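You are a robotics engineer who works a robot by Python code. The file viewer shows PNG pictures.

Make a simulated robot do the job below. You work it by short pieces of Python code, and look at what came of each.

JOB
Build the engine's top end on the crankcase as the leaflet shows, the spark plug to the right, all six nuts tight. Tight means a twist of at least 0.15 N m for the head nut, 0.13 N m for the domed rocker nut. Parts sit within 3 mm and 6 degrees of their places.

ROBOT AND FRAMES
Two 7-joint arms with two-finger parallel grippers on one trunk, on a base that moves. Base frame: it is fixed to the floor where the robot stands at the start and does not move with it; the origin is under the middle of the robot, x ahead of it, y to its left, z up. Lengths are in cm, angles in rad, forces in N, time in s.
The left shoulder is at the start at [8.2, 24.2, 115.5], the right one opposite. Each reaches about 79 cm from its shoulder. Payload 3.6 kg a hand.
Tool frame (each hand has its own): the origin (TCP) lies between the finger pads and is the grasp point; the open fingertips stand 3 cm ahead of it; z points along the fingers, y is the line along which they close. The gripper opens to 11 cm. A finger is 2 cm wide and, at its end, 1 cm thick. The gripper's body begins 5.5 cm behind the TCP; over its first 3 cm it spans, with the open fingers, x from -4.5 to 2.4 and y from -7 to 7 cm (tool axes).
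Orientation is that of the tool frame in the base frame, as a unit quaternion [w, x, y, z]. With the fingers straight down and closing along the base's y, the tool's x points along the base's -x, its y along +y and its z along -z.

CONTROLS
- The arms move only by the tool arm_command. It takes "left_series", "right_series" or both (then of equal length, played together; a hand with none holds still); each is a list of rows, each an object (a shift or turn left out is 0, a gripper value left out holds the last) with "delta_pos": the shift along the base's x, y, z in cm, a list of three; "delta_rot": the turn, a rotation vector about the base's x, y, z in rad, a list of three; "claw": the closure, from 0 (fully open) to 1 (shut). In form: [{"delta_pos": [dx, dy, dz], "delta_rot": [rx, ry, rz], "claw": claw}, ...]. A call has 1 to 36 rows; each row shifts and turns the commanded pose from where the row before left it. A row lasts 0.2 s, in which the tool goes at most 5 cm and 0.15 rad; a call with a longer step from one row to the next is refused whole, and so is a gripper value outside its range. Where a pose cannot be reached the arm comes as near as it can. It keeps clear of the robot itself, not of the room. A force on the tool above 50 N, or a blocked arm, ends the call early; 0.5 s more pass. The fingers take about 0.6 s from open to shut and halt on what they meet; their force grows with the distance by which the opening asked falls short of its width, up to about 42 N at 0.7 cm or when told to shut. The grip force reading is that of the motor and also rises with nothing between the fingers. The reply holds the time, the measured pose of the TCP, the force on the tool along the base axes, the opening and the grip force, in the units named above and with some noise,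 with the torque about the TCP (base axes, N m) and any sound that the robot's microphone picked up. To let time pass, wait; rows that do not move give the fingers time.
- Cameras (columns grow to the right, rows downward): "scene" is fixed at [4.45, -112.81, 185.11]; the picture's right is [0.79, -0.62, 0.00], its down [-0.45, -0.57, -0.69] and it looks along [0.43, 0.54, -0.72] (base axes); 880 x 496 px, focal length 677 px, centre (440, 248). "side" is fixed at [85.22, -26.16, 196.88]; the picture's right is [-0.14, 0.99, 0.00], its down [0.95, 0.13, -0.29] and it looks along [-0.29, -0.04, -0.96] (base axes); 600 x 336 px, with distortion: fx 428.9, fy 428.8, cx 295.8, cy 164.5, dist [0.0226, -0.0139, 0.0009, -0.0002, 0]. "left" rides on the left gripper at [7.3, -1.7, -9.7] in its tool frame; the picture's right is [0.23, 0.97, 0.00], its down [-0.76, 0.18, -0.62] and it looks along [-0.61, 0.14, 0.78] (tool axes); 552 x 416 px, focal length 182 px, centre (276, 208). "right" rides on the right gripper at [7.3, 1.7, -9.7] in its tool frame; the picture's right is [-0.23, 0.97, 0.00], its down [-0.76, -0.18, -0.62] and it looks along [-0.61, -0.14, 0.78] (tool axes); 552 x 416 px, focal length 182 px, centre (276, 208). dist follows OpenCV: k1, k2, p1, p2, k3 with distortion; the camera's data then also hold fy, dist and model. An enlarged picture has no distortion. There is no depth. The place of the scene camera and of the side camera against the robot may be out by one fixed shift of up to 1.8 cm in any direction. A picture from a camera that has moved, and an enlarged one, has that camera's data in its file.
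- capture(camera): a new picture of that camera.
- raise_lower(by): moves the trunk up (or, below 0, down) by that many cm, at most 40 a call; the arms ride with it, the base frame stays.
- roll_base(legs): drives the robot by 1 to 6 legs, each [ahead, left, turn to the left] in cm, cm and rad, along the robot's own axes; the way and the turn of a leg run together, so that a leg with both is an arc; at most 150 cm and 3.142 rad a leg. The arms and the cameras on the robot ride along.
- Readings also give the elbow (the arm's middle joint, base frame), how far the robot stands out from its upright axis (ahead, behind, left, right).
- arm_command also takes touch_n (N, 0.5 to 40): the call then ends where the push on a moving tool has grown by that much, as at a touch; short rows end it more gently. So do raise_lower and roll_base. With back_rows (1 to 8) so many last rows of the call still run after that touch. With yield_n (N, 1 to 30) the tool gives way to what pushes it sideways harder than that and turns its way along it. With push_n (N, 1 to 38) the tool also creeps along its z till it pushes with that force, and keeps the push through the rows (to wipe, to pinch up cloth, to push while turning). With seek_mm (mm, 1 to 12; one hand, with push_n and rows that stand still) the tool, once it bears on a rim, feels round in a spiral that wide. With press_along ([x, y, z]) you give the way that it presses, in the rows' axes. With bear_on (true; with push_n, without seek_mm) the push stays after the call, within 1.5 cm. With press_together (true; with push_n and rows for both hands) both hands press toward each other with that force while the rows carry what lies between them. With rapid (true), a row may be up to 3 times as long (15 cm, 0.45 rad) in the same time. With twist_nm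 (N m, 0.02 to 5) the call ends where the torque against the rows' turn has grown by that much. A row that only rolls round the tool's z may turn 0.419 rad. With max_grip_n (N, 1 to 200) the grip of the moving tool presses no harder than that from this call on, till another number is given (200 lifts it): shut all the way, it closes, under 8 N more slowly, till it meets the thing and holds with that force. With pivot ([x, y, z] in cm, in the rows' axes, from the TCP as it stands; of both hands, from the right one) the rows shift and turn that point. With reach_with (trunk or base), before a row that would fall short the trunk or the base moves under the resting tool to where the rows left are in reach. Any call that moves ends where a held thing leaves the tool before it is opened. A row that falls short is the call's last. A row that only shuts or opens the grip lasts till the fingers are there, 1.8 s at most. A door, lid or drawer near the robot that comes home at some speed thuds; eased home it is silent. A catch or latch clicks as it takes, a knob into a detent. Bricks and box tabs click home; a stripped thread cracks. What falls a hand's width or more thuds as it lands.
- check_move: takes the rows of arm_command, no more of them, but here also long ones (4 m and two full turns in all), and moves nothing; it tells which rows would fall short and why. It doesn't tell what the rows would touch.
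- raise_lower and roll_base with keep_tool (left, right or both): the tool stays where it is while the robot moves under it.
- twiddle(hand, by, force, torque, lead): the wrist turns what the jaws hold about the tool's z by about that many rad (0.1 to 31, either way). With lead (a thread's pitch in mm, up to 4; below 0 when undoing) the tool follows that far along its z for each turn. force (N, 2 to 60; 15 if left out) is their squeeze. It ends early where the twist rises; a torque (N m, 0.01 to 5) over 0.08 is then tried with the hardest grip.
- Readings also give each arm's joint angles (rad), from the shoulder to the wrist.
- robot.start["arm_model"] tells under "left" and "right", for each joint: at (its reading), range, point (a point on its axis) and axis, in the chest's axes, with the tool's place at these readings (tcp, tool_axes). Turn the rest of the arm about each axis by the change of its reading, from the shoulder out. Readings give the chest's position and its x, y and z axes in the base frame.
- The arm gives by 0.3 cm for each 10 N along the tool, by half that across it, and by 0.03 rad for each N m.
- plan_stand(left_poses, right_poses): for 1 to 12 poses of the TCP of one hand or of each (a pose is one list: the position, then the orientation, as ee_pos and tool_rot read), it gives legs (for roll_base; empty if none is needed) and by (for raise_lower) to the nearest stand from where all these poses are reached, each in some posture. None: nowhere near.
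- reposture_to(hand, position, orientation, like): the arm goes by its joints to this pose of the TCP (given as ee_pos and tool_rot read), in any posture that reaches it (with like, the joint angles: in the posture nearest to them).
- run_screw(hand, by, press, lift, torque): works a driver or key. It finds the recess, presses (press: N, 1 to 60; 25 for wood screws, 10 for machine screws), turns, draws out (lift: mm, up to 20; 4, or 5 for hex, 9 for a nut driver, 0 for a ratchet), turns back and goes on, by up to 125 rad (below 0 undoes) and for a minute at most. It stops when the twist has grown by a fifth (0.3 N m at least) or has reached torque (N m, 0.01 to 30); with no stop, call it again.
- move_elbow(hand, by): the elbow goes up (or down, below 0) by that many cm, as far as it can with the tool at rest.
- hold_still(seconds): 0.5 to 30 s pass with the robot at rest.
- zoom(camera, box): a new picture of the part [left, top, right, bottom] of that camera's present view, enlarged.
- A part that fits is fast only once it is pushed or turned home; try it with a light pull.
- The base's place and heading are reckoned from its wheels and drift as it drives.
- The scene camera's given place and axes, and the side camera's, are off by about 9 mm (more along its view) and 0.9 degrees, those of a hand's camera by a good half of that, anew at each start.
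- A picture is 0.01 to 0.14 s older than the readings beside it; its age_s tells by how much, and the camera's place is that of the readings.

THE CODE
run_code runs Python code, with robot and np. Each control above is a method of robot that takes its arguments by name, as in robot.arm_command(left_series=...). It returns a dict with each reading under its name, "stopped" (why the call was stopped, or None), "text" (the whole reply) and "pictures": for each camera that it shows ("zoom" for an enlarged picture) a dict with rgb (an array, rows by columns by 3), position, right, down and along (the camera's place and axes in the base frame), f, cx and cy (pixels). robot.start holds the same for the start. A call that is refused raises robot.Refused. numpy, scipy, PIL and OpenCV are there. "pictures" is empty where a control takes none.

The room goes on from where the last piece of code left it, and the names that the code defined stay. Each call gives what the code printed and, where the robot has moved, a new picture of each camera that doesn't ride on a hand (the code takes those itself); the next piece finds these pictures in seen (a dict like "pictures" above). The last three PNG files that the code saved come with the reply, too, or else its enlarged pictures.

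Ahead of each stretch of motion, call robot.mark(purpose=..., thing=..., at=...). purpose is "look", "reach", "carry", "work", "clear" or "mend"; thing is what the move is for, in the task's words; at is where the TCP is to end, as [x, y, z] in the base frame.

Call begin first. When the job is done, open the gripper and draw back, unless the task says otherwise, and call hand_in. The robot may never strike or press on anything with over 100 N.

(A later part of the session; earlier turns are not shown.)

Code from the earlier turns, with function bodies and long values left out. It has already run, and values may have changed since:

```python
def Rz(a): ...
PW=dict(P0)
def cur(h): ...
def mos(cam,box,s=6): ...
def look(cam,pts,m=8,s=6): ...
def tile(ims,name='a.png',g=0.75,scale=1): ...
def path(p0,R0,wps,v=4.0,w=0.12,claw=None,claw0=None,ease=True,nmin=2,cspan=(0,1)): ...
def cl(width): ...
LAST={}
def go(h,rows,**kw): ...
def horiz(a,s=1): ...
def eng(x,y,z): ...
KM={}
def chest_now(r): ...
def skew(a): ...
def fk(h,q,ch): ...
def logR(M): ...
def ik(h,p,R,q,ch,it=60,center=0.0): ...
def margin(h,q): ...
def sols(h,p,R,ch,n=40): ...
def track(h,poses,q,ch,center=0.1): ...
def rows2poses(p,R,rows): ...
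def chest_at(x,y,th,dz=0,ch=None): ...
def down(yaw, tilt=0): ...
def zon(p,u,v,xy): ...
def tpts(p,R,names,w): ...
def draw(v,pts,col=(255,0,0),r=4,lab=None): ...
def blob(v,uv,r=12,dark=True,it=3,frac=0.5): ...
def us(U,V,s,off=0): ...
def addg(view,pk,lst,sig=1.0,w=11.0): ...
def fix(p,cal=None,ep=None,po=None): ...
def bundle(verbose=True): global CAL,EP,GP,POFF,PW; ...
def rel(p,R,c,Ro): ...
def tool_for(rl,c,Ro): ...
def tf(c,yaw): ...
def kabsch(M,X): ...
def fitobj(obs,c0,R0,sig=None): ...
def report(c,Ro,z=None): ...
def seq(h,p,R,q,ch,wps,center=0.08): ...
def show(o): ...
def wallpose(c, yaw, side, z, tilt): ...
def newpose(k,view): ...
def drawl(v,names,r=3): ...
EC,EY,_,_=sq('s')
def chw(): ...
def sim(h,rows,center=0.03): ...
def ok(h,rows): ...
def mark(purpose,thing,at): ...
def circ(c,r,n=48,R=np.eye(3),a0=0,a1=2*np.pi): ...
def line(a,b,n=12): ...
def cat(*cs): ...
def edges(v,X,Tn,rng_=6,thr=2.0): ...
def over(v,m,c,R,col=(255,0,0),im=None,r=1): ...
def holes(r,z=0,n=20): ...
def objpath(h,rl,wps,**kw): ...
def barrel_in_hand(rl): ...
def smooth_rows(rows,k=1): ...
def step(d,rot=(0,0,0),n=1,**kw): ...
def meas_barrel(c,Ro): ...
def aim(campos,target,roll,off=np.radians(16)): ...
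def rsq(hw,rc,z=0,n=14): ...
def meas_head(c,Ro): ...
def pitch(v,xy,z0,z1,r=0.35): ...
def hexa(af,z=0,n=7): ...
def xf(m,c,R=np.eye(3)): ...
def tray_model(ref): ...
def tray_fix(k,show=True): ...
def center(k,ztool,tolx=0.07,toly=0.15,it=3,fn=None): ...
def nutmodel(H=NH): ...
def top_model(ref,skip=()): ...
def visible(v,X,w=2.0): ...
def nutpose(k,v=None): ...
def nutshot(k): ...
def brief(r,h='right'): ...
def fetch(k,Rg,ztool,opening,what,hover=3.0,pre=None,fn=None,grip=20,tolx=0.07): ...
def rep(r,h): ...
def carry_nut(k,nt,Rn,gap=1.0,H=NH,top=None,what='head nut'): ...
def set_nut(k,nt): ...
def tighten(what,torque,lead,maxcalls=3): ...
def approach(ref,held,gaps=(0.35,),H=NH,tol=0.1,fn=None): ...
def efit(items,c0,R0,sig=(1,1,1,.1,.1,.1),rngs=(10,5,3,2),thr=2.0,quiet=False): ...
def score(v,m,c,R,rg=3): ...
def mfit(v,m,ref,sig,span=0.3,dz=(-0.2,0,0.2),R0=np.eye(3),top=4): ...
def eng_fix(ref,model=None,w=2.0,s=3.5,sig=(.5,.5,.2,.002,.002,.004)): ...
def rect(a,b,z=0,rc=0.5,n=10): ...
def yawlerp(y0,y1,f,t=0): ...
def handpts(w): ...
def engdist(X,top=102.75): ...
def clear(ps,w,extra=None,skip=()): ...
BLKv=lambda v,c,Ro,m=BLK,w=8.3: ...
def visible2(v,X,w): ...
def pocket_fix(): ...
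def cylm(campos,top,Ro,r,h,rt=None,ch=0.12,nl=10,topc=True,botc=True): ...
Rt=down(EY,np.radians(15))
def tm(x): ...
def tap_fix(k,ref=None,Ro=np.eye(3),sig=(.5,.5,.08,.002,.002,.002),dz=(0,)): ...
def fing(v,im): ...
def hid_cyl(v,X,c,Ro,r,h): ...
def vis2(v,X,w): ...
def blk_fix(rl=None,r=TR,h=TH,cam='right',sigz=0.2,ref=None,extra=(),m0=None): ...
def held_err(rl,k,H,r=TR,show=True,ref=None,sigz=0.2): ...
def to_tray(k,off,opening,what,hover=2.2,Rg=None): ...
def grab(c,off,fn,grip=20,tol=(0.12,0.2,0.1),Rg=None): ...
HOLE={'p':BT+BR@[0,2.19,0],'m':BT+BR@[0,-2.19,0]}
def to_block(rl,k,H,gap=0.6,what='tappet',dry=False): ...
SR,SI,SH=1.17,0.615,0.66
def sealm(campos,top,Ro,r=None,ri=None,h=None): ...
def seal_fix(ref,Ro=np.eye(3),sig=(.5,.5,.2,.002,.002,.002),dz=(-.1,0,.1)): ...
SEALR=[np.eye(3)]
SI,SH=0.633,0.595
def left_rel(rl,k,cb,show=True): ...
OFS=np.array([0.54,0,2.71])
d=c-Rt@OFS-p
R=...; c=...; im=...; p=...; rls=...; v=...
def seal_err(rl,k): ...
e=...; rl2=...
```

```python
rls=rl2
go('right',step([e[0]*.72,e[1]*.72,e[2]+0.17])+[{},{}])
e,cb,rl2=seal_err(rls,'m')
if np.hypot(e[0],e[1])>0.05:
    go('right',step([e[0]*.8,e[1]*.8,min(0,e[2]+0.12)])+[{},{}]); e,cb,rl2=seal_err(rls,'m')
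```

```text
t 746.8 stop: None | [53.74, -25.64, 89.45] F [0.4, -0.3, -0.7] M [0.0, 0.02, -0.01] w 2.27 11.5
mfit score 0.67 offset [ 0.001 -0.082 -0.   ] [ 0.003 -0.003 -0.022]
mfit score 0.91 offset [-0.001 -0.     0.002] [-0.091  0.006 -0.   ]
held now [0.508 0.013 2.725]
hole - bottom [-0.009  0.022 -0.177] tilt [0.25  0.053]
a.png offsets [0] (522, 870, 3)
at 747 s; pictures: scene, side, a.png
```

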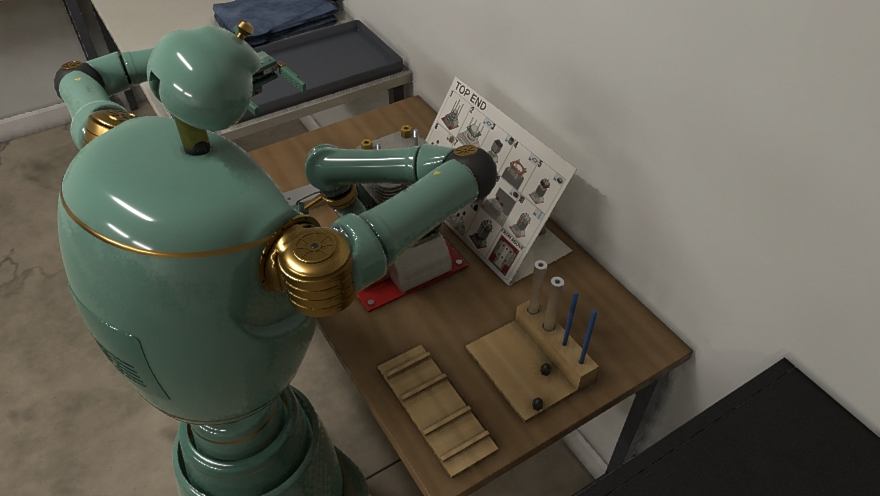

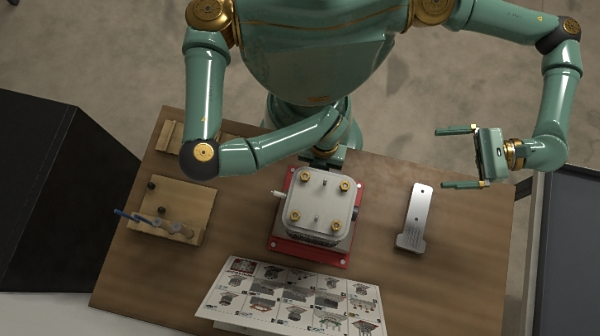

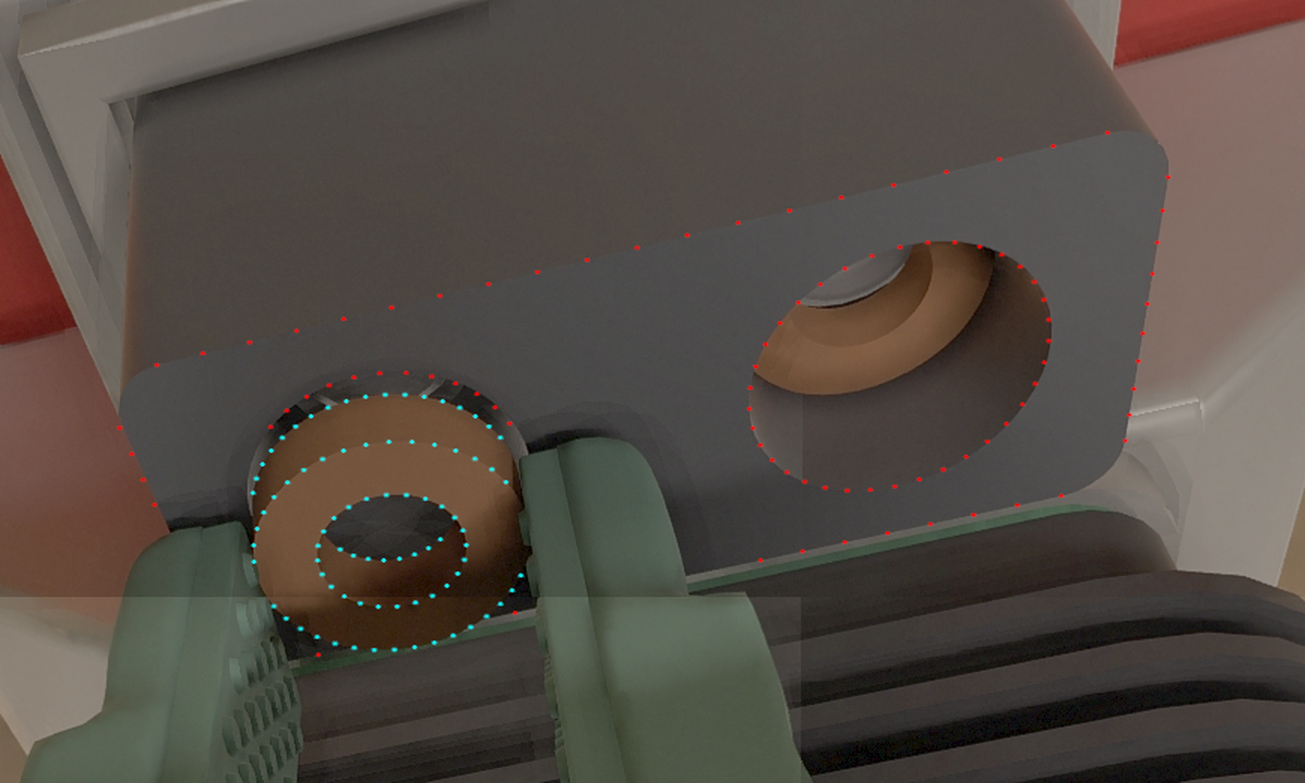

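```python
go('right',step([0,0,e[2]-0.18],n=3)+[{},{}],touch_n=2.5)
e,cb,rl2=seal_err(rls,'m')
```

```text
t 748.0 stop: stopped in row 3 (right hand): the force on the tool changed by as much as was asked; the commanded pose now lies on the row's line, as far along as the tool got | [53.75, -25.84, 89.39] F [-0.2, 0.1, 1.2] M [-0.02, 0.02, -0.02] w 2.27 11.8
mfit score 0.70 offset [ 0.028 -0.148  0.054] [-0.004 -0.009  0.02 ]
mfit score 0.92 offset [-0.002 -0.016 -0.   ] [-0.031 -0.28   0.   ]
held now [ 0.508 -0.003  2.728]
hole - bottom [-0.044  0.08  -0.014] tilt [-0.092  0.043]
a.png offsets [0] (522, 876, 3)
at 748 s; pictures: scene, side, a.png
```

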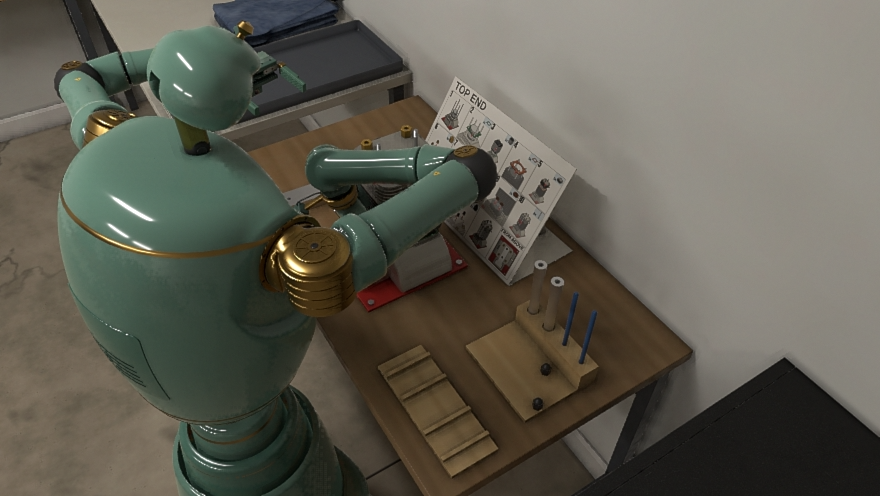

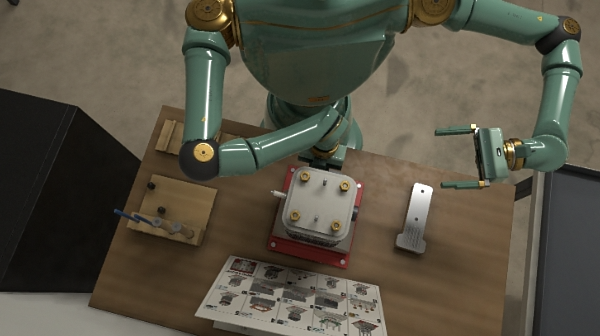

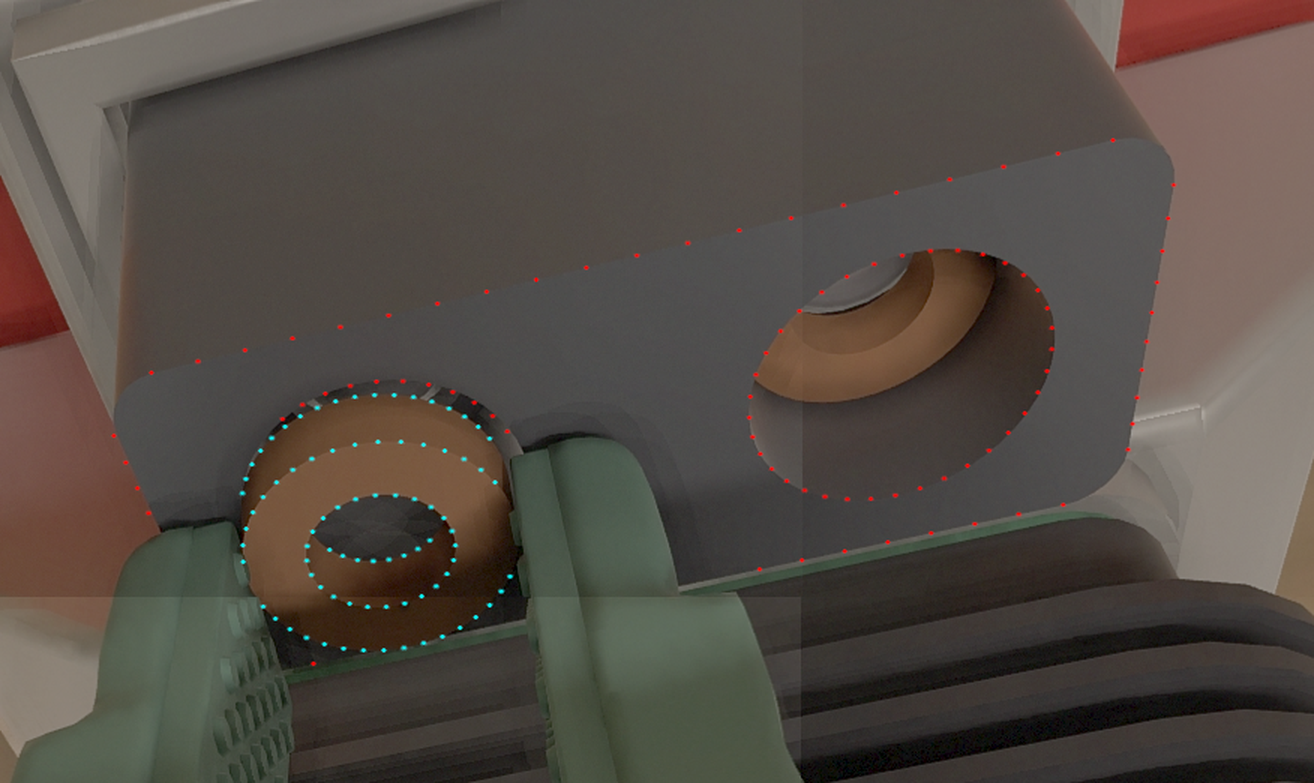

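```python
go('right',step([e[0],e[1],0.01])+[{},{}])
e,cb,rl2=seal_err(rls,'m')
if np.hypot(e[0],e[1])<0.065:
    go('right',step([e[0]*.5,e[1]*.5,-0.04])+step([0,0,e[2]-0.14],n=2)+[{},{}],touch_n=2.5)
    e,cb,rl2=seal_err(rls,'m')
```

```text
t 748.7 stop: None | [53.91, -25.56, 89.25] F [0.0, -0.3, -0.2] M [0.02, 0.01, 0.02] w 2.27 11.5
mfit score 0.67 offset [ 0.041 -0.181  0.072] [-0.018 -0.009  0.065]
mfit score 0.91 offset [-0.003 -0.015  0.001] [-0.049 -0.261  0.   ]
held now [ 0.509 -0.002  2.726]
hole - bottom [-0.034 -0.038 -0.009] tilt [-0.213  0.032]
a.png offsets [0] (522, 876, 3)
t 750.2 stop: stopped in row 5 (right hand): the force on the tool changed by as much as was asked; the commanded pose now lies on the row's line, as far along as the tool got | [53.81, -25.71, 89.16] F [-1.2, 0.5, 1.5] M [0.01, 0.04, 0.04] w 2.27 11.2
mfit score 0.72 offset [ 0.02  -0.057  0.107] [-0.009 -0.015  0.109]
mfit score 0.89 offset [ 0.    -0.017 -0.001] [-0.072 -0.297  0.   ]
held now [ 0.506 -0.003  2.729]
hole - bottom [-0.069 -0.025  0.146] tilt [-0.208  0.034]
a.png offsets [0] (528, 876, 3)
at 750 s; pictures: scene, side, a.png
```

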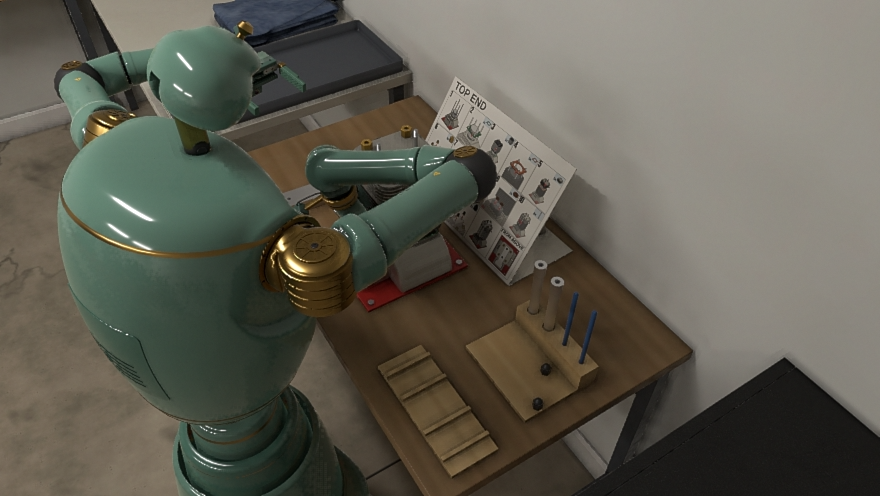

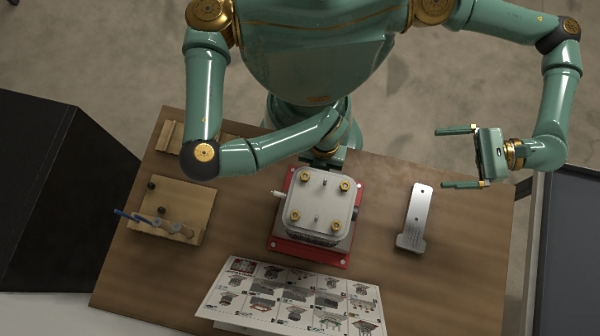

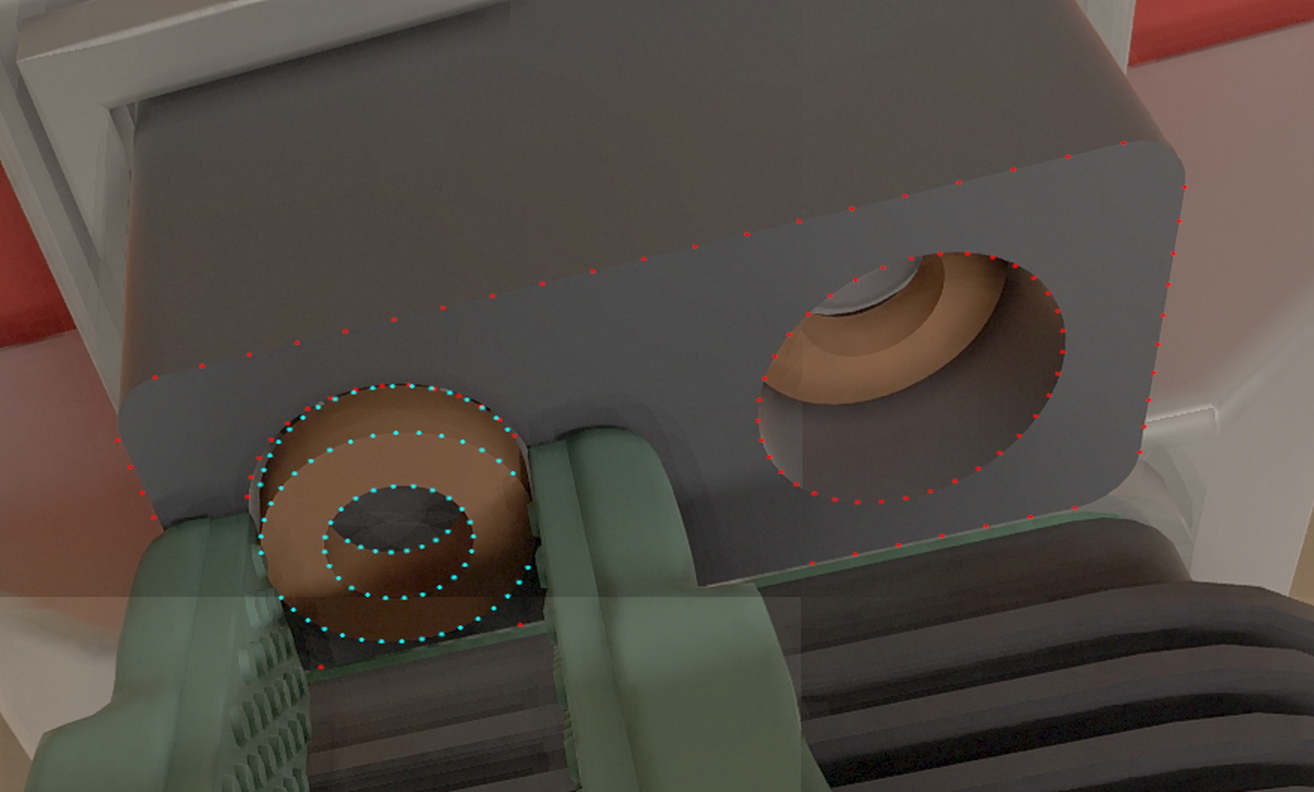

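```python
p,R=cur('right'); mark('clear','seal',p); go('right',[{'claw':cl(3.7)},{}])
cb,Rb_,v,im=blk_fix(None)
for s in(1,-1): im=over(v,cat(circ([0,0,0],SR,24,a0=-1.1,a1=1.1),circ([0,0,0],SI,16,a0=-1.3,a1=1.3)),cb+Rb_@[0,2.19*s,-1.88+SH],Rb_,(0,255,255),im)
tile([im],g=0.5,scale=1.6)
v=mos('scene',[500,245,610,400],6); tile([v,mos('side',[100,190,200,250],6)],'b.png',g=0.8)
```

```text
t 751.0 stop: None | [53.84, -25.71, 89.17] F [0.8, 0.0, 1.1] M [0.02, -0.03, 0.01] w 3.65 0.1
mfit score 0.67 offset [ 0.017 -0.026  0.12 ] [-0.033 -0.029  0.065]
a.png offsets [0] (528, 882, 3)
b.png offsets [  0 660] (930, 1260, 3)
at 751 s; pictures: scene, side, a.png, b.png
```

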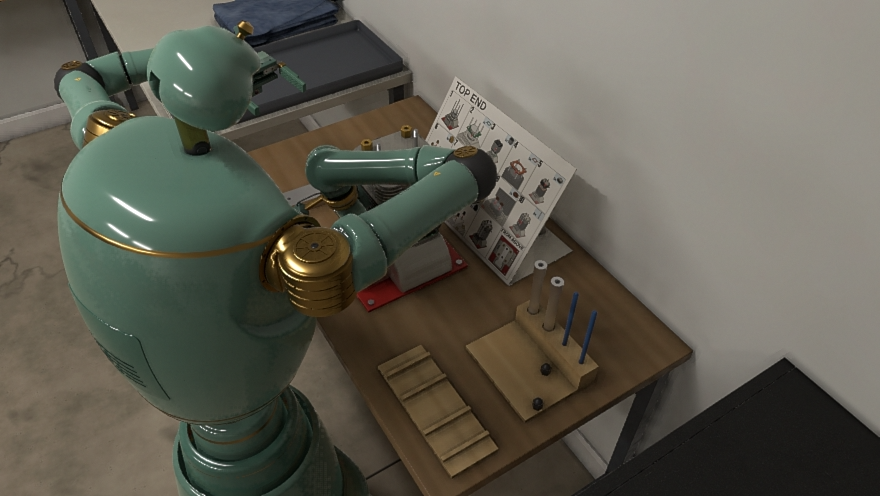

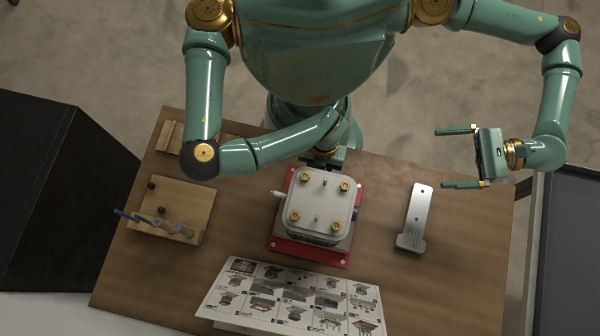

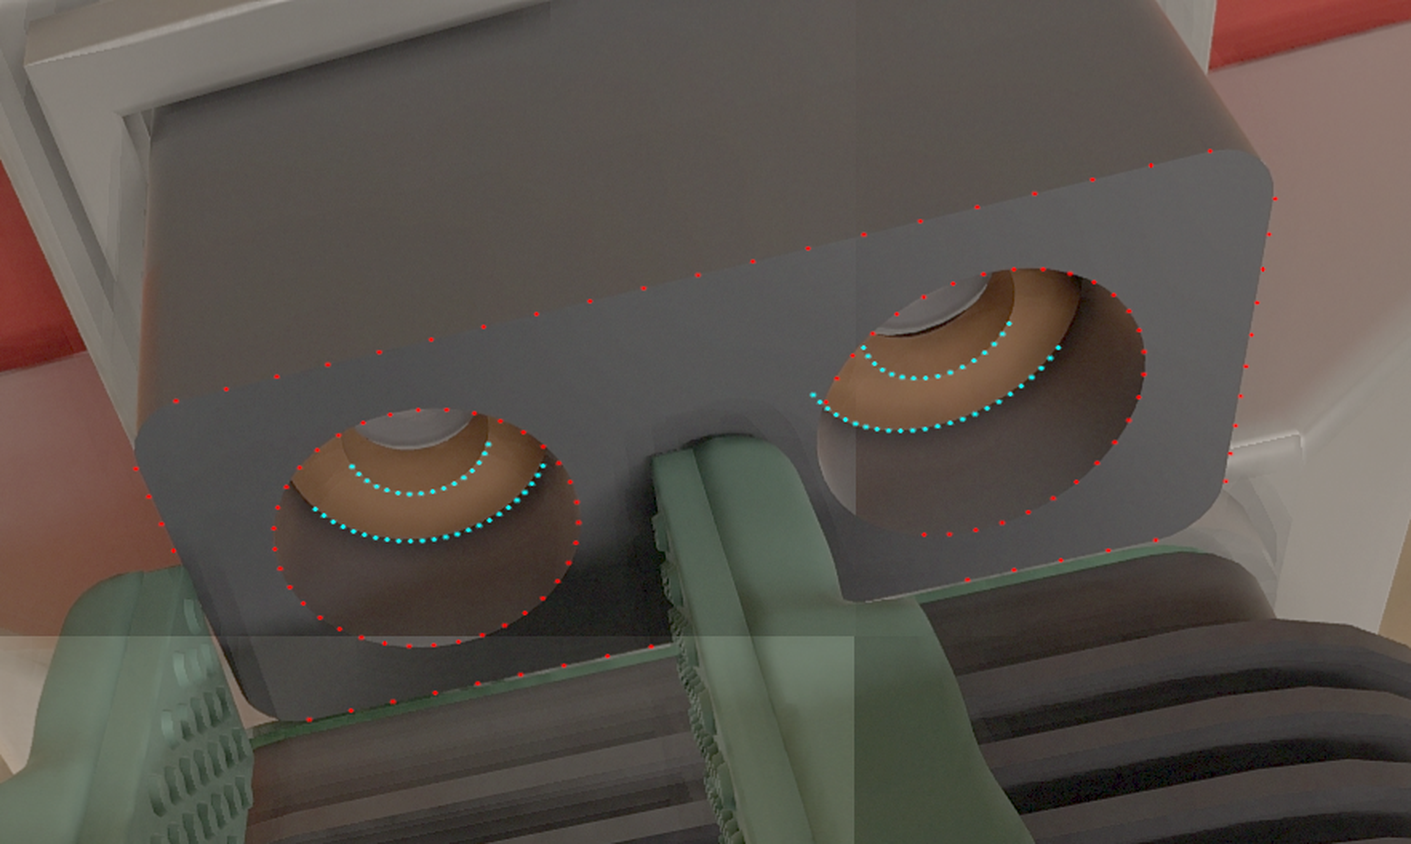

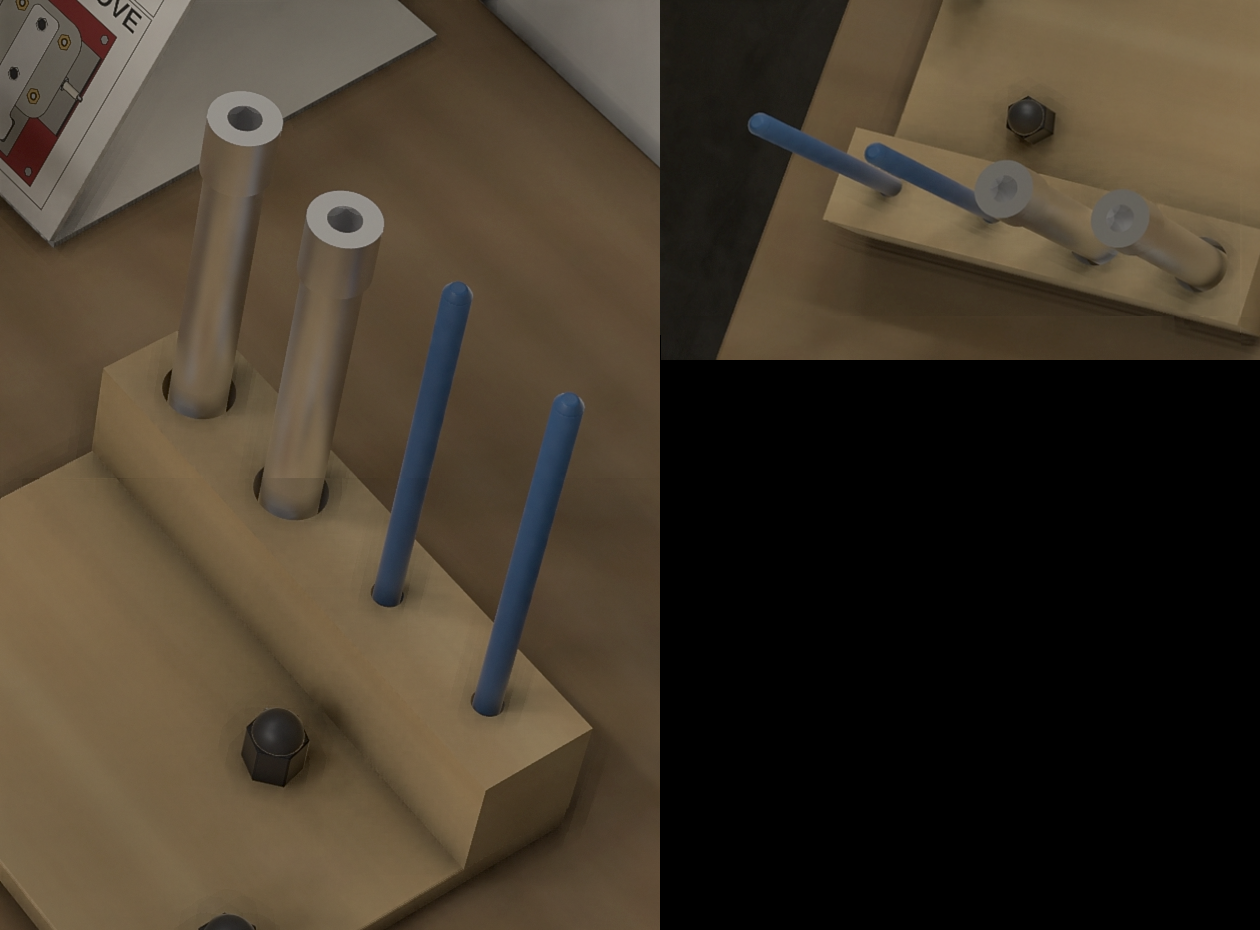

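```python
print([l for l in robot.check_move(right_series=[{}])['text'].split('\n')])
print({k:v for k,v in LAST.items() if 'trunk' in k or 'chest' in k or 'stands' in k}); print(LAST['text'])
print([j['range'] for j in robot.start['arm_model']['right']['joints']] if 'joints' in robot.start['arm_model']['right'] else robot.start['arm_model']['right'])
```

```text
['every row is in reach']
{'trunk travel left (down, up)': [-27.1, 49.2], 'stands out': [50.7, 30.3, 60.5, 35.2], 'chest position': [23.46, -30.27, 115.7], 'chest axes': [[0.9546, 0.2407, -0.1754], [-0.2445, 0.9696, -0.0002], [0.1701, 0.043, 0.9845]]}
time: 751.0
left_ee_pos: [52.93, 2.74, 108.14]
left_tool_rot: [0.429, 0.57, -0.496, 0.496]
left_force: [0.0, 0.6, 1.2]
left_mean force: [0.15, 0.13, 0.1]
left_moment: [-0.01, 0.01, 0.0]
left_gripper_width: 11.0
left_grasp_force: 0.1
left_joint angles: [1.176, 1.311, -1.04, 1.813, -0.71, 1.443, -1.927]
left_elbow: [21.62, 24.63, 110.9]
right_ee_pos: [53.84, -25.71, 89.17]
right_tool_rot: [0.129, 0.057, 0.99, -0.007]
right_force: [0.8, 0.0, 1.1]
right_mean force: [0.04, -0.41, 1.31]
right_moment: [0.02, -0.03, 0.01]
right_gripper_width: 3.65
right_grasp_force: 0.1
right_joint angles: [1.763, 0.22, -1.861, 2.133, 1.799, -1.808, 2.889]
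right_elbow: [62.1, -49.9, 114.97]
right joints allow a turn about the tool's z of: [0.175, -6.283]
trunk travel left (down, up): [-27.1, 49.2]
robot x, y, heading: [17.44, -31.85, 0.251]
stands out: [50.7, 30.3, 60.5, 35.2]
chest position: [23.46, -30.27, 115.7]
chest axes: [[0.9546, 0.2407, -0.1754], [-0.2445, 0.9696, -0.0002], [0.1701, 0.043, 0.9845]]
stops so far: 1, the hardest at 71 N
{'at': [0.56182, 2.42409, -0.16092, 2.27521, 2.8599, -1.58092, 0.81786], 'range': [[-1.15192, 2.96706], [-0.40143, 2.56563], [-2.56563, 2.56563], [0.03491, 2.51327], [-2.86234, 2.86234], [-2.86234, 2.86234], [-3.00197, 3.00197]], 'point': [[1.95, -17.35, 0.02], [1.95, -24.15, 0.02], [-1.81, -30.3, 5.99], [-7.99, -45.01, 21.19], [1.46, -43.62, 22.7], [19.85, -37.09, 21.13], [20.81, -37.09, 15.72]], 'axis': [[0.0, -1.0, 0.0002], [-0.8461, -0.0001, -0.5331], [-0.4017, -0.6573, 0.6376], [-0.2104, 0.7439, 0.6343], [0.9393, 0.3338, -0.0798], [0.7101, -0.5912, -0.3825], [0.1744, 0.0005, -0.9847]], 'slides': [False, False, False, False, False, False, False], 'tcp': [23.17, -37.08, 2.42], 'tool_axes': [[-0.9847, -0.001, -0.1744], [-0.0011, 1.0, 0.0004], [0.1744, 0.0005, -0.9847]]}
at 751 s; pictures: scene, side
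```

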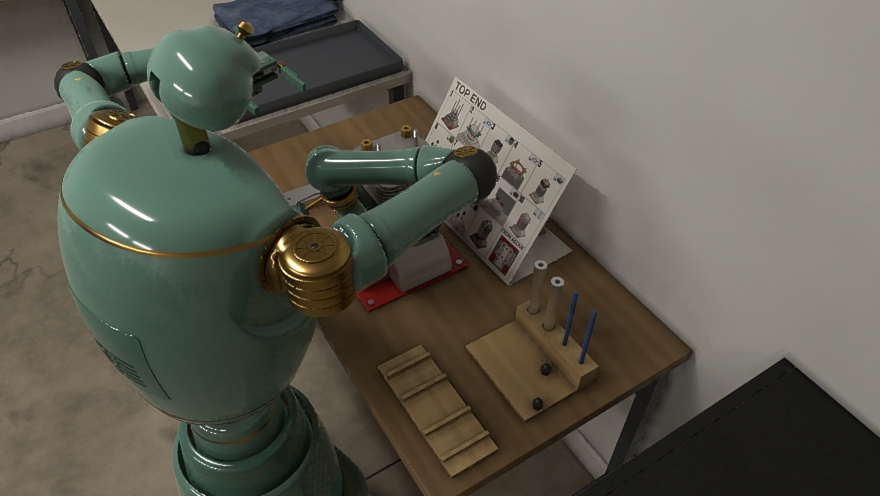

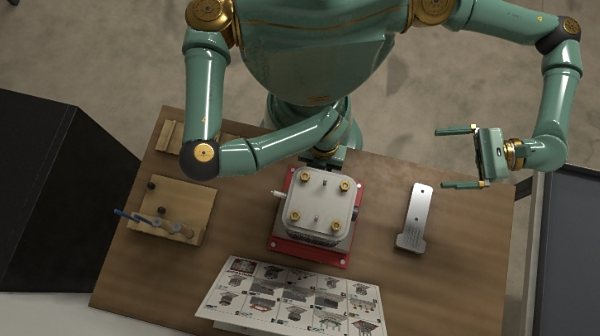

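```python
print(KM['right']['rng'].round(2).tolist())
p0,R0=cur('right'); q0=np.array(LAST['right_joint angles']); c0,Rc=chw()
def trial(yaw,tilt,dz,Rg=None):
    Rg=down(EY+np.radians(yaw),np.radians(tilt)) if Rg is None else Rg; ch=(c0+[0,0,dz],Rc)
    q,e,P=ik('right',p0+[0,0,dz],R0,q0,ch); 
    W=[([52.4,-31,90.4+dz],R0),([58,-44,92+dz*.7],Rg),([73.6,-58.3,97],Rg),([73.6,-58.3,93.8],Rg),([73.6,-58.3,100],Rg),([62,-48,104],Rg),([54,-35,106],Rg),([54.2,-21.3,105.6],Rg),([54.2,-21.3,103.5],Rg),([56,-38,109],Rg),([72,-73.1,99],Rg),([72,-73.1,95.8],Rg),([72,-73.1,102],Rg),([62,-48,120],Rg),([54,-35,125],Rg),([54.2,-21.3,125],Rg),([54.2,-21.3,105],Rg)]
    o=seq('right',p0+[0,0,dz],R0,q,ch,W,center=0.05)
    print(yaw,tilt,dz,'err',[round(float(x[1]),1) for x in o],'\n     mar',[round(float(x[2]),2) for x in o]); return o
for yaw in(0,45,90):
    for dz in(0,10,20): trial(yaw,0,dz)
```

```text
[[-1.15, 2.97], [-0.4, 2.57], [-2.57, 2.57], [0.03, 2.51], [-2.86, 2.86], [-2.86, 2.86], [-3.0, 3.0]]
0 0 0 err [0.0, 0.0, 0.0, 0.0, 0.0, 0.0, 0.0, 0.0, 0.0, 0.0, 0.0, 0.0, 0.0, 3.2, 16.6, 18.0, 3.0] 
     mar [0.06, 0.12, 0.22, 0.7, 0.57, 0.3, 0.23, 0.32, 0.41, 0.25, 0.26, 0.65, 0.52, 0.0, 0.0, 0.0, 0.0]
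0 0 10 err [0.0, 0.0, 0.0, 0.0, 0.0, 0.0, 0.0, 0.0, 0.0, 0.0, 0.0, 0.0, 0.0, 0.0, 0.0, 0.0, 0.0] 
     mar [0.06, 0.13, 0.24, 0.82, 0.77, 0.27, 0.18, 0.26, 0.46, 0.19, 0.18, 0.86, 0.78, 0.15, 0.04, 0.05, 0.17]
0 0 20 err [0.0, 0.0, 0.0, 0.0, 0.0, 0.0, 0.0, 0.0, 0.0, 0.0, 0.0, 0.0, 0.0, 0.0, 0.0, 0.0, 0.0] 
     mar [0.06, 0.15, 0.29, 0.94, 0.9, 0.36, 0.26, 0.33, 0.44, 0.22, 0.22, 1.01, 0.96, 0.27, 0.21, 0.31, 0.49]
45 0 0 err [0.0, 0.0, 0.0, 0.0, 0.0, 0.0, 0.0, 0.0, 0.0, 0.0, 0.0, 0.0, 0.0, 4.5, 11.3, 10.3, 4.0] 
     mar [0.06, 0.11, 0.22, 0.7, 0.57, 0.3, 0.23, 0.32, 0.43, 0.23, 0.25, 0.65, 0.52, 0.04, 0.04, 0.04, 0.04]
45 0 10 err [0.0, 0.0, 0.0, 0.0, 0.0, 0.0, 0.0, 0.0, 0.0, 0.0, 0.0, 0.0, 0.0, 0.0, 0.0, 0.0, 0.0] 
     mar [0.06, 0.12, 0.24, 0.82, 0.77, 0.27, 0.18, 0.26, 0.6, 0.19, 0.18, 0.86, 0.78, 0.14, 0.03, 0.05, 0.19]
45 0 20 err [0.0, 0.0, 0.0, 0.0, 0.0, 0.0, 0.0, 0.0, 0.0, 0.0, 0.0, 0.0, 0.0, 0.0, 0.0, 0.0, 0.0] 
     mar [0.06, 0.13, 0.29, 0.99, 0.9, 0.36, 0.26, 0.33, 0.6, 0.22, 0.22, 1.02, 0.96, 0.28, 0.21, 0.31, 0.5]
90 0 0 err [0.0, 0.0, 0.0, 0.0, 0.0, 0.0, 0.0, 0.0, 0.0, 0.0, 0.0, 0.0, 0.0, 4.5, 16.5, 9.1, 4.0] 
     mar [0.06, 0.1, 0.22, 0.7, 0.57, 0.3, 0.23, 0.32, 0.43, 0.23, 0.24, 0.65, 0.52, 0.04, 0.04, 0.04, 0.04]
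90 0 10 err [0.0, 0.0, 0.0, 0.0, 0.0, 0.0, 0.0, 0.0, 0.0, 0.0, 0.0, 0.0, 0.0, 0.0, 0.0, 0.0, 0.0] 
     mar [0.06, 0.11, 0.24, 0.82, 0.77, 0.27, 0.18, 0.26, 0.6, 0.19, 0.18, 0.87, 0.78, 0.13, 0.03, 0.05, 0.2]
90 0 20 err [0.0, 0.0, 0.0, 0.0, 0.0, 0.0, 0.0, 0.0, 0.0, 0.0, 0.0, 0.0, 0.0, 0.0, 0.0, 0.0, 0.0] 
     mar [0.06, 0.12, 0.29, 1.0, 0.9, 0.36, 0.26, 0.33, 0.6, 0.22, 0.22, 1.02, 0.97, 0.28, 0.21, 0.31, 0.5]
at 751 s; pictures: none, as the robot has not moved
```

```python
Rv=down(EY); OFT=np.array([0,0,0.7])
p,R=cur('right'); pn=PW['tube1']-Rv@OFT
rows=path(p,R,[(p+[-0.4,-0.8,1.3],R),([52.4,-31,90.4],R),([57.5,-43,91],down(EY,np.radians(8))),(pn+[-5.5,3.5,5.0],Rv),(pn+[-1,0.5,4.6],Rv),(pn+[0,0,3.6],Rv)],v=4.2,claw=cl(3.5))
assert ok('right',rows); assert clear(rows2poses(p,R,rows),3.5,skip=('tube1','tube2'))>0.4; print([np.round(a,1) for a,b in rows2poses(p,R,rows)[-7:]])
mark('reach','tube',pn); go('right',rows,max_grip_n=200)
p,R=cur('right'); v=look('right',np.array([PW['tube1'],PW['tube1']-[0,0,14],PW['tube2'],PW['tube2']-[0,0,14],p+R@[1,2.2,3]]),22,6)
im=v['rgb'].copy()
for k in('tube1','tube2'):
    im=over(v,cat(circ([0,0,0],1.17,30),circ([0,0,0],0.55,16),circ([0,0,-2.9],1.17,14,a0=2,a1=4.2),circ([0,0,79.45-93.04],1.32,14,a0=2,a1=4.2)),PW[k],np.eye(3),im=im)
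tile([v,fing(v,im)],g=0.7,scale=1.1)
```

```text
clearances {'engine': (1.1, 0), 'plug': (3.7, 5), 'rsm': (5.5, 0)}
[array([ 60.2, -46.8,  92.8]), array([ 62.3, -49.3,  95.1]), array([ 64.6, -51.7,  97.3]), array([ 67.3, -54.1,  98.7]), array([ 70.5, -56.5,  98.6]), array([ 72.8, -57.8,  98.3]), array([ 73.6, -58.3,  97.3])]
t 754.0 stop: None | [73.64, -58.24, 97.39] F [0.0, 0.6, 0.4] M [0.01, -0.01, -0.01] w 3.43 0.1
a.png offsets [  0 750] (600, 1500, 3)
at 754 s; pictures: scene, side, a.png
```

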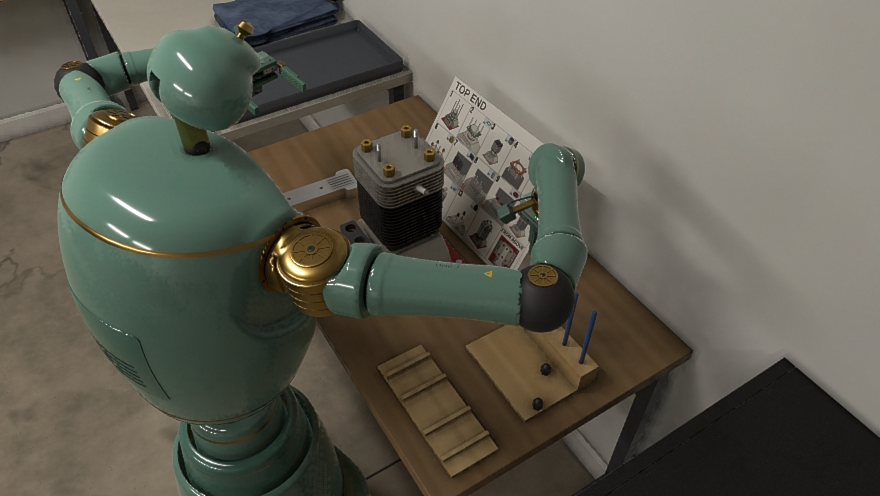

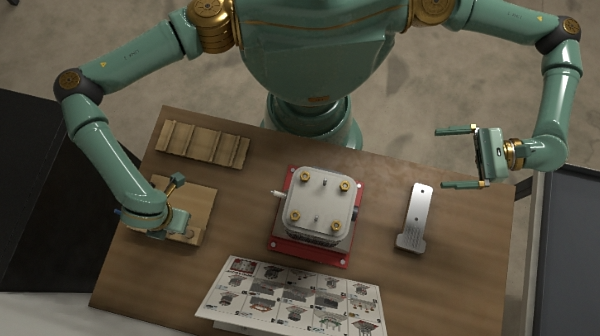

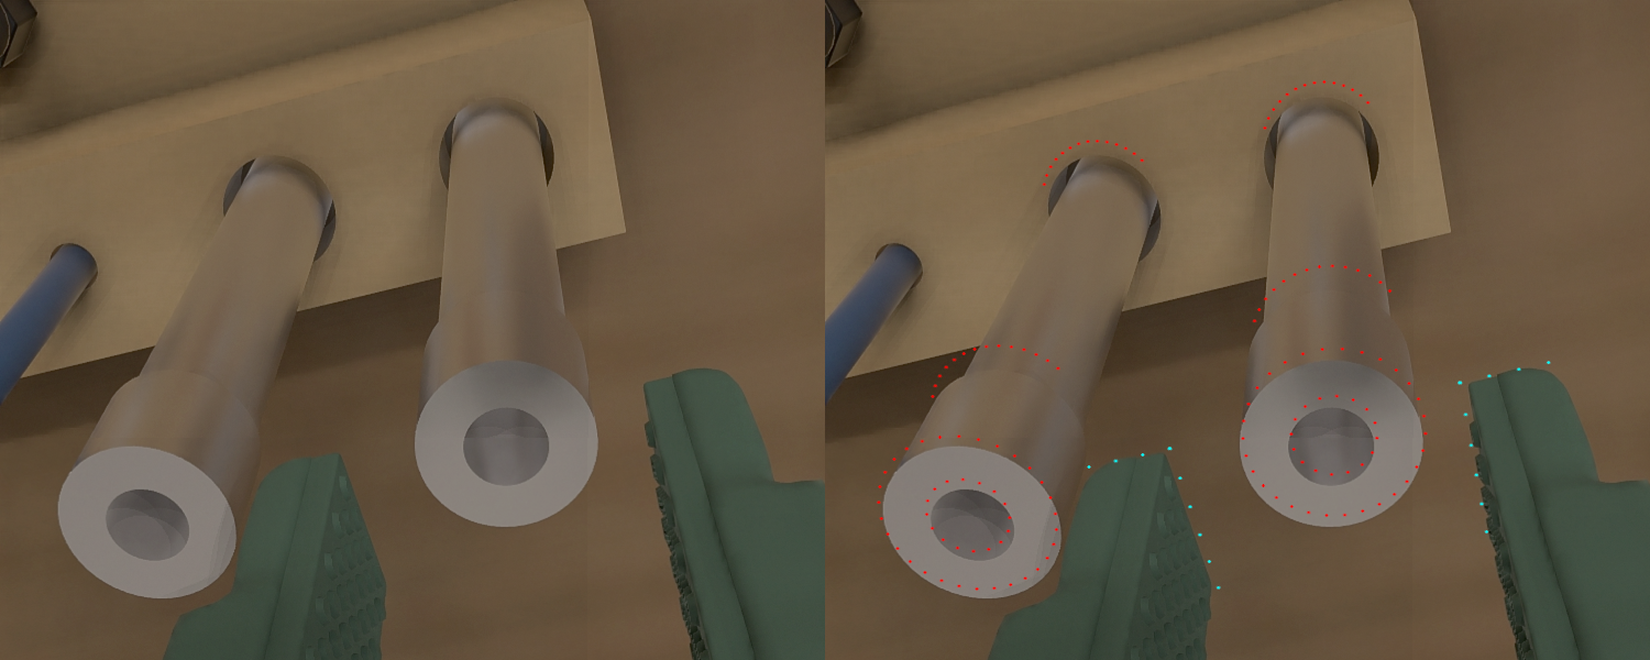

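```python
CR,CI,CL,SRR,TL=1.17,0.545,2.55,1.0,18.05
def sil(o,r,z0,z1,n):
    a=np.arctan2(o[1],o[0]); b=np.arccos(r/np.hypot(o[0],o[1])); 
    return cat(*[line(r*np.array([np.cos(a+s*b),np.sin(a+s*b),0])+[0,0,z0],r*np.array([np.cos(a+s*b),np.sin(a+s*b),0])+[0,0,z1],n) for s in(1,-1)])
def tubem(campos,top,Ro,low=-12.5,bottom=False,topc=True):
    o=Ro.T@(campos-top); a=np.arctan2(o[1],o[0]); ms=[]
    if topc: ms+=[circ([0,0,0],CR,36),circ([0,0,0],CI,20),sil(o,CR,-0.3,-CL+0.2,6)]
    ms.append(sil(o,SRR,-CL-2.5,low,22))
    if bottom: ms+=[sil(o,CR,-TL+CL-0.2,-TL+0.1,8),circ([0,0,-TL],CR,22,a0=a-1.3,a1=a+1.4),circ([0,0,-TL+CL],CR,14,a0=a-1.3,a1=a+1.4)]
    return cat(*ms)
def tube_fix(ref,Ro=np.eye(3),sig=(.5,.5,.15,.01,.01,.002),dz=(-.1,0,.1)):
    p,R=cur('right'); v=look('right',np.array([ref,ref-[0,0,13],p+R@[1,2.2,3],p+R@[1,-2.2,3],p+R@[-1.3,0,0.7]]),18,6)
    m=tubem(fix(v)['position'],ref,Ro); k=vis2(v,ref+m[0]@Ro.T,LAST['right_gripper_width']+0.1); m=(m[0][k],m[1][k])
    c,Ro=mfit(v,m,ref,sig,R0=Ro,dz=dz); SEALR[0]=Ro; return c,v,over(v,m,c,Ro)
c,v,im=tube_fix(PW['tube1']); p,R=cur('right'); print(R.T@(c-p),np.degrees(R.T@SEALR[0][:,2]))
d=c-Rv@OFT-p; print(d)
go('right',step([d[0]*.6,d[1]*.6,d[2]*.25],logR(Rv@R.T))+step([d[0]*.2,d[1]*.2,d[2]*.35])+step([0,0,d[2]*.28])+step([0,0,d[2]*.12])+[{}])
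c,v,im=tube_fix(c); p,R=cur('right'); e=R.T@(c-p)-OFT; print('in tool err',e,np.degrees(R.T@SEALR[0][:,2])); tile([fing(v,im)],g=0.7,scale=1.5)
```

```text
mfit score 0.88 offset [ 0.098 -0.074  0.088] [-0.183 -0.611  0.   ]
[-0.056 -0.003  4.238] [  0.475   0.08  -57.294]
[ 0.067 -0.013 -3.537]
t 755.1 stop: None | [73.71, -58.49, 93.88] F [0.6, 0.3, -1.2] M [0.02, -0.01, 0.01] w 3.43 0.1
mfit score 0.84 offset [-0.221  0.046 -0.196] [-0.132 -0.515  0.   ]
in tool err [-0.02   0.017  0.054] [  0.741   0.093 -57.291]
a.png offsets [0] (636, 558, 3)
at 755 s; pictures: scene, side, a.png
```

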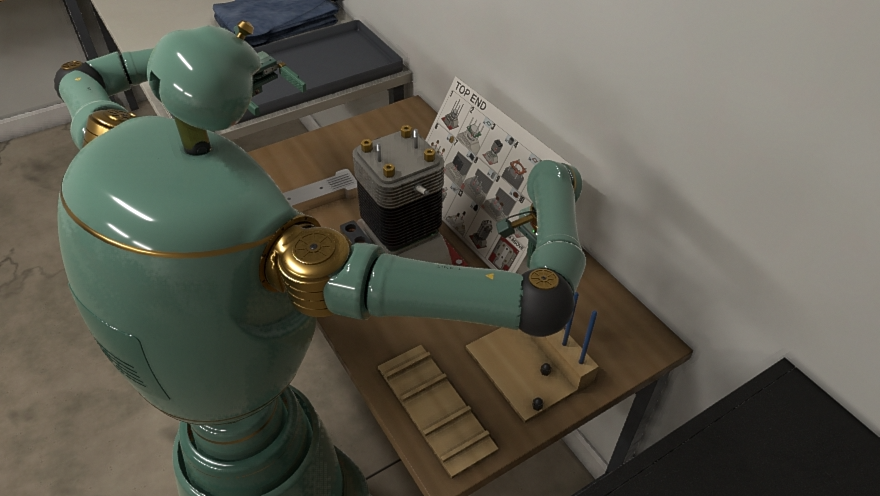

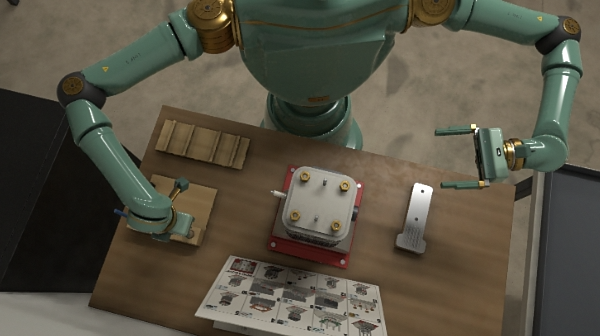

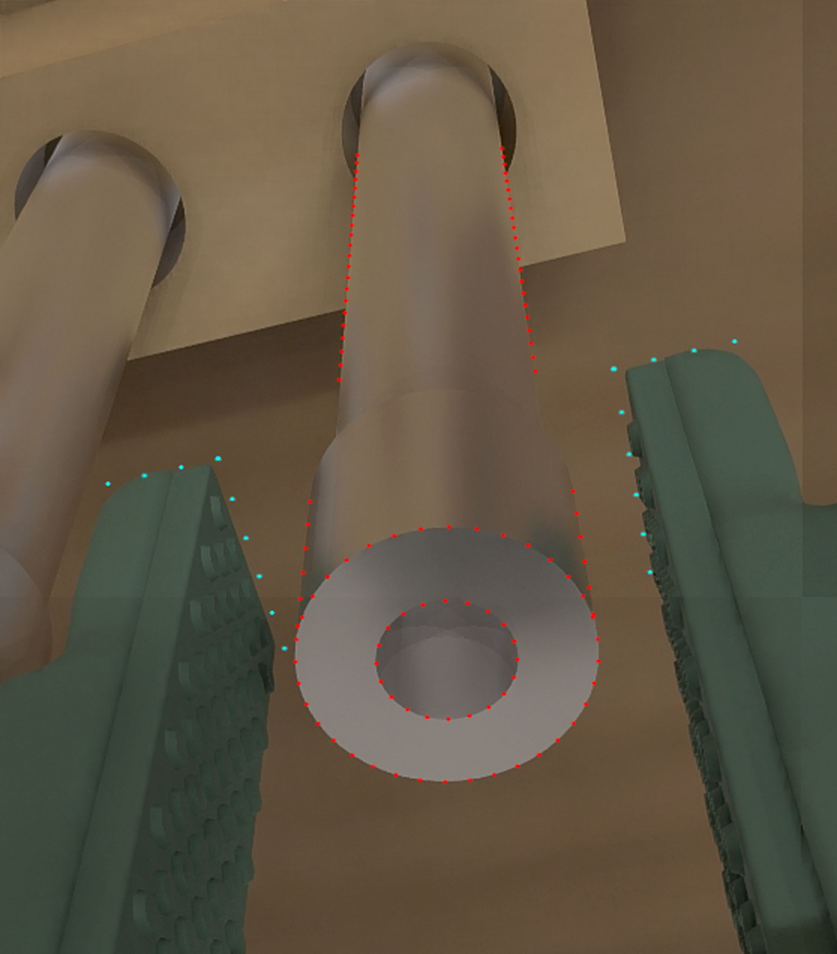

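```python
go('right',[{'claw':1.0}],max_grip_n=30)
c,v,im=tube_fix(c); p,R=cur('right'); print('in tool',R.T@(c-p),np.degrees(R.T@SEALR[0][:,2])); rlu=rel(p,R,c,np.eye(3)); tile([fing(v,im)],g=0.7,scale=1.3)
def tube_rows(rl,k,gap=0.7):
    p,R=cur('right'); pT,RT=tool_for(rl,HOLE[k]+[0,0,TL+gap],np.eye(3))
    wps=[(p+[0,0,2.5],R),(p+[0,0,5.3],R),(p+[-1.2,0.8,7.6],R),([62,-48.5,104.5],RT),([54,-36,pT[2]+0.6],RT),(pT+[-0.5,-3,0.6],RT),(pT,RT)]
    rows=path(p,R,wps,v=3.8); ps=rows2poses(p,R,rows)
    ex=np.array([rl[0]+[a*1.2,b*1.2,z] for z in np.arange(0,TL+.1,1) for a,b in((1,0),(-1,0),(0,1),(0,-1))])
    clear(ps,2.3,extra=ex,skip=SKIP); print([np.round(a+b@(rl[0]+[0,0,TL]),1).tolist() for a,b in ps]); print(ok('right',rows)); sim('right',rows); return rows,pT
SKIP=['tube1']; rows,pT=tube_rows(rlu,'p')
```

```text
t 756.5 stop: None | [73.73, -58.47, 93.85] F [-0.8, -1.2, 0.2] M [0.02, -0.03, -0.02] w 2.33 25.5
mfit score 0.53 offset [0.446 0.021 0.079] [ 0.022 -0.282 -0.   ]
in tool [-0.091 -0.003  0.808] [  0.486  -0.082 -57.294]
a.png offsets [0] (666, 558, 3)
clearances {'engine': (2.0, 12), 'tube2': (1.7, 0), 'rsm': (4.3, 15)}
[[73.8, -58.3, 76.4], [73.8, -58.3, 79.4], [72.6, -57.4, 82.6], [69.8, -55.4, 83.9], [67.0, -53.2, 84.7], [64.2, -50.8, 85.2], [61.7, -48.1, 85.7], [59.2, -45.4, 86.3], [56.9, -42.6, 86.7], [55.0, -39.4, 87.1], [54.0, -35.9, 87.2], [53.8, -32.2, 87.2], [53.7, -28.5, 87.2], [53.7, -24.8, 87.2], [53.9, -22.4, 87.0], [54.2, -21.2, 86.6]]
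True
model: err 0.00 margin 0.19 [ 2.18  0.19 -1.72  1.86  2.48 -1.68  2.47]
at 757 s; pictures: scene, side, a.png
```

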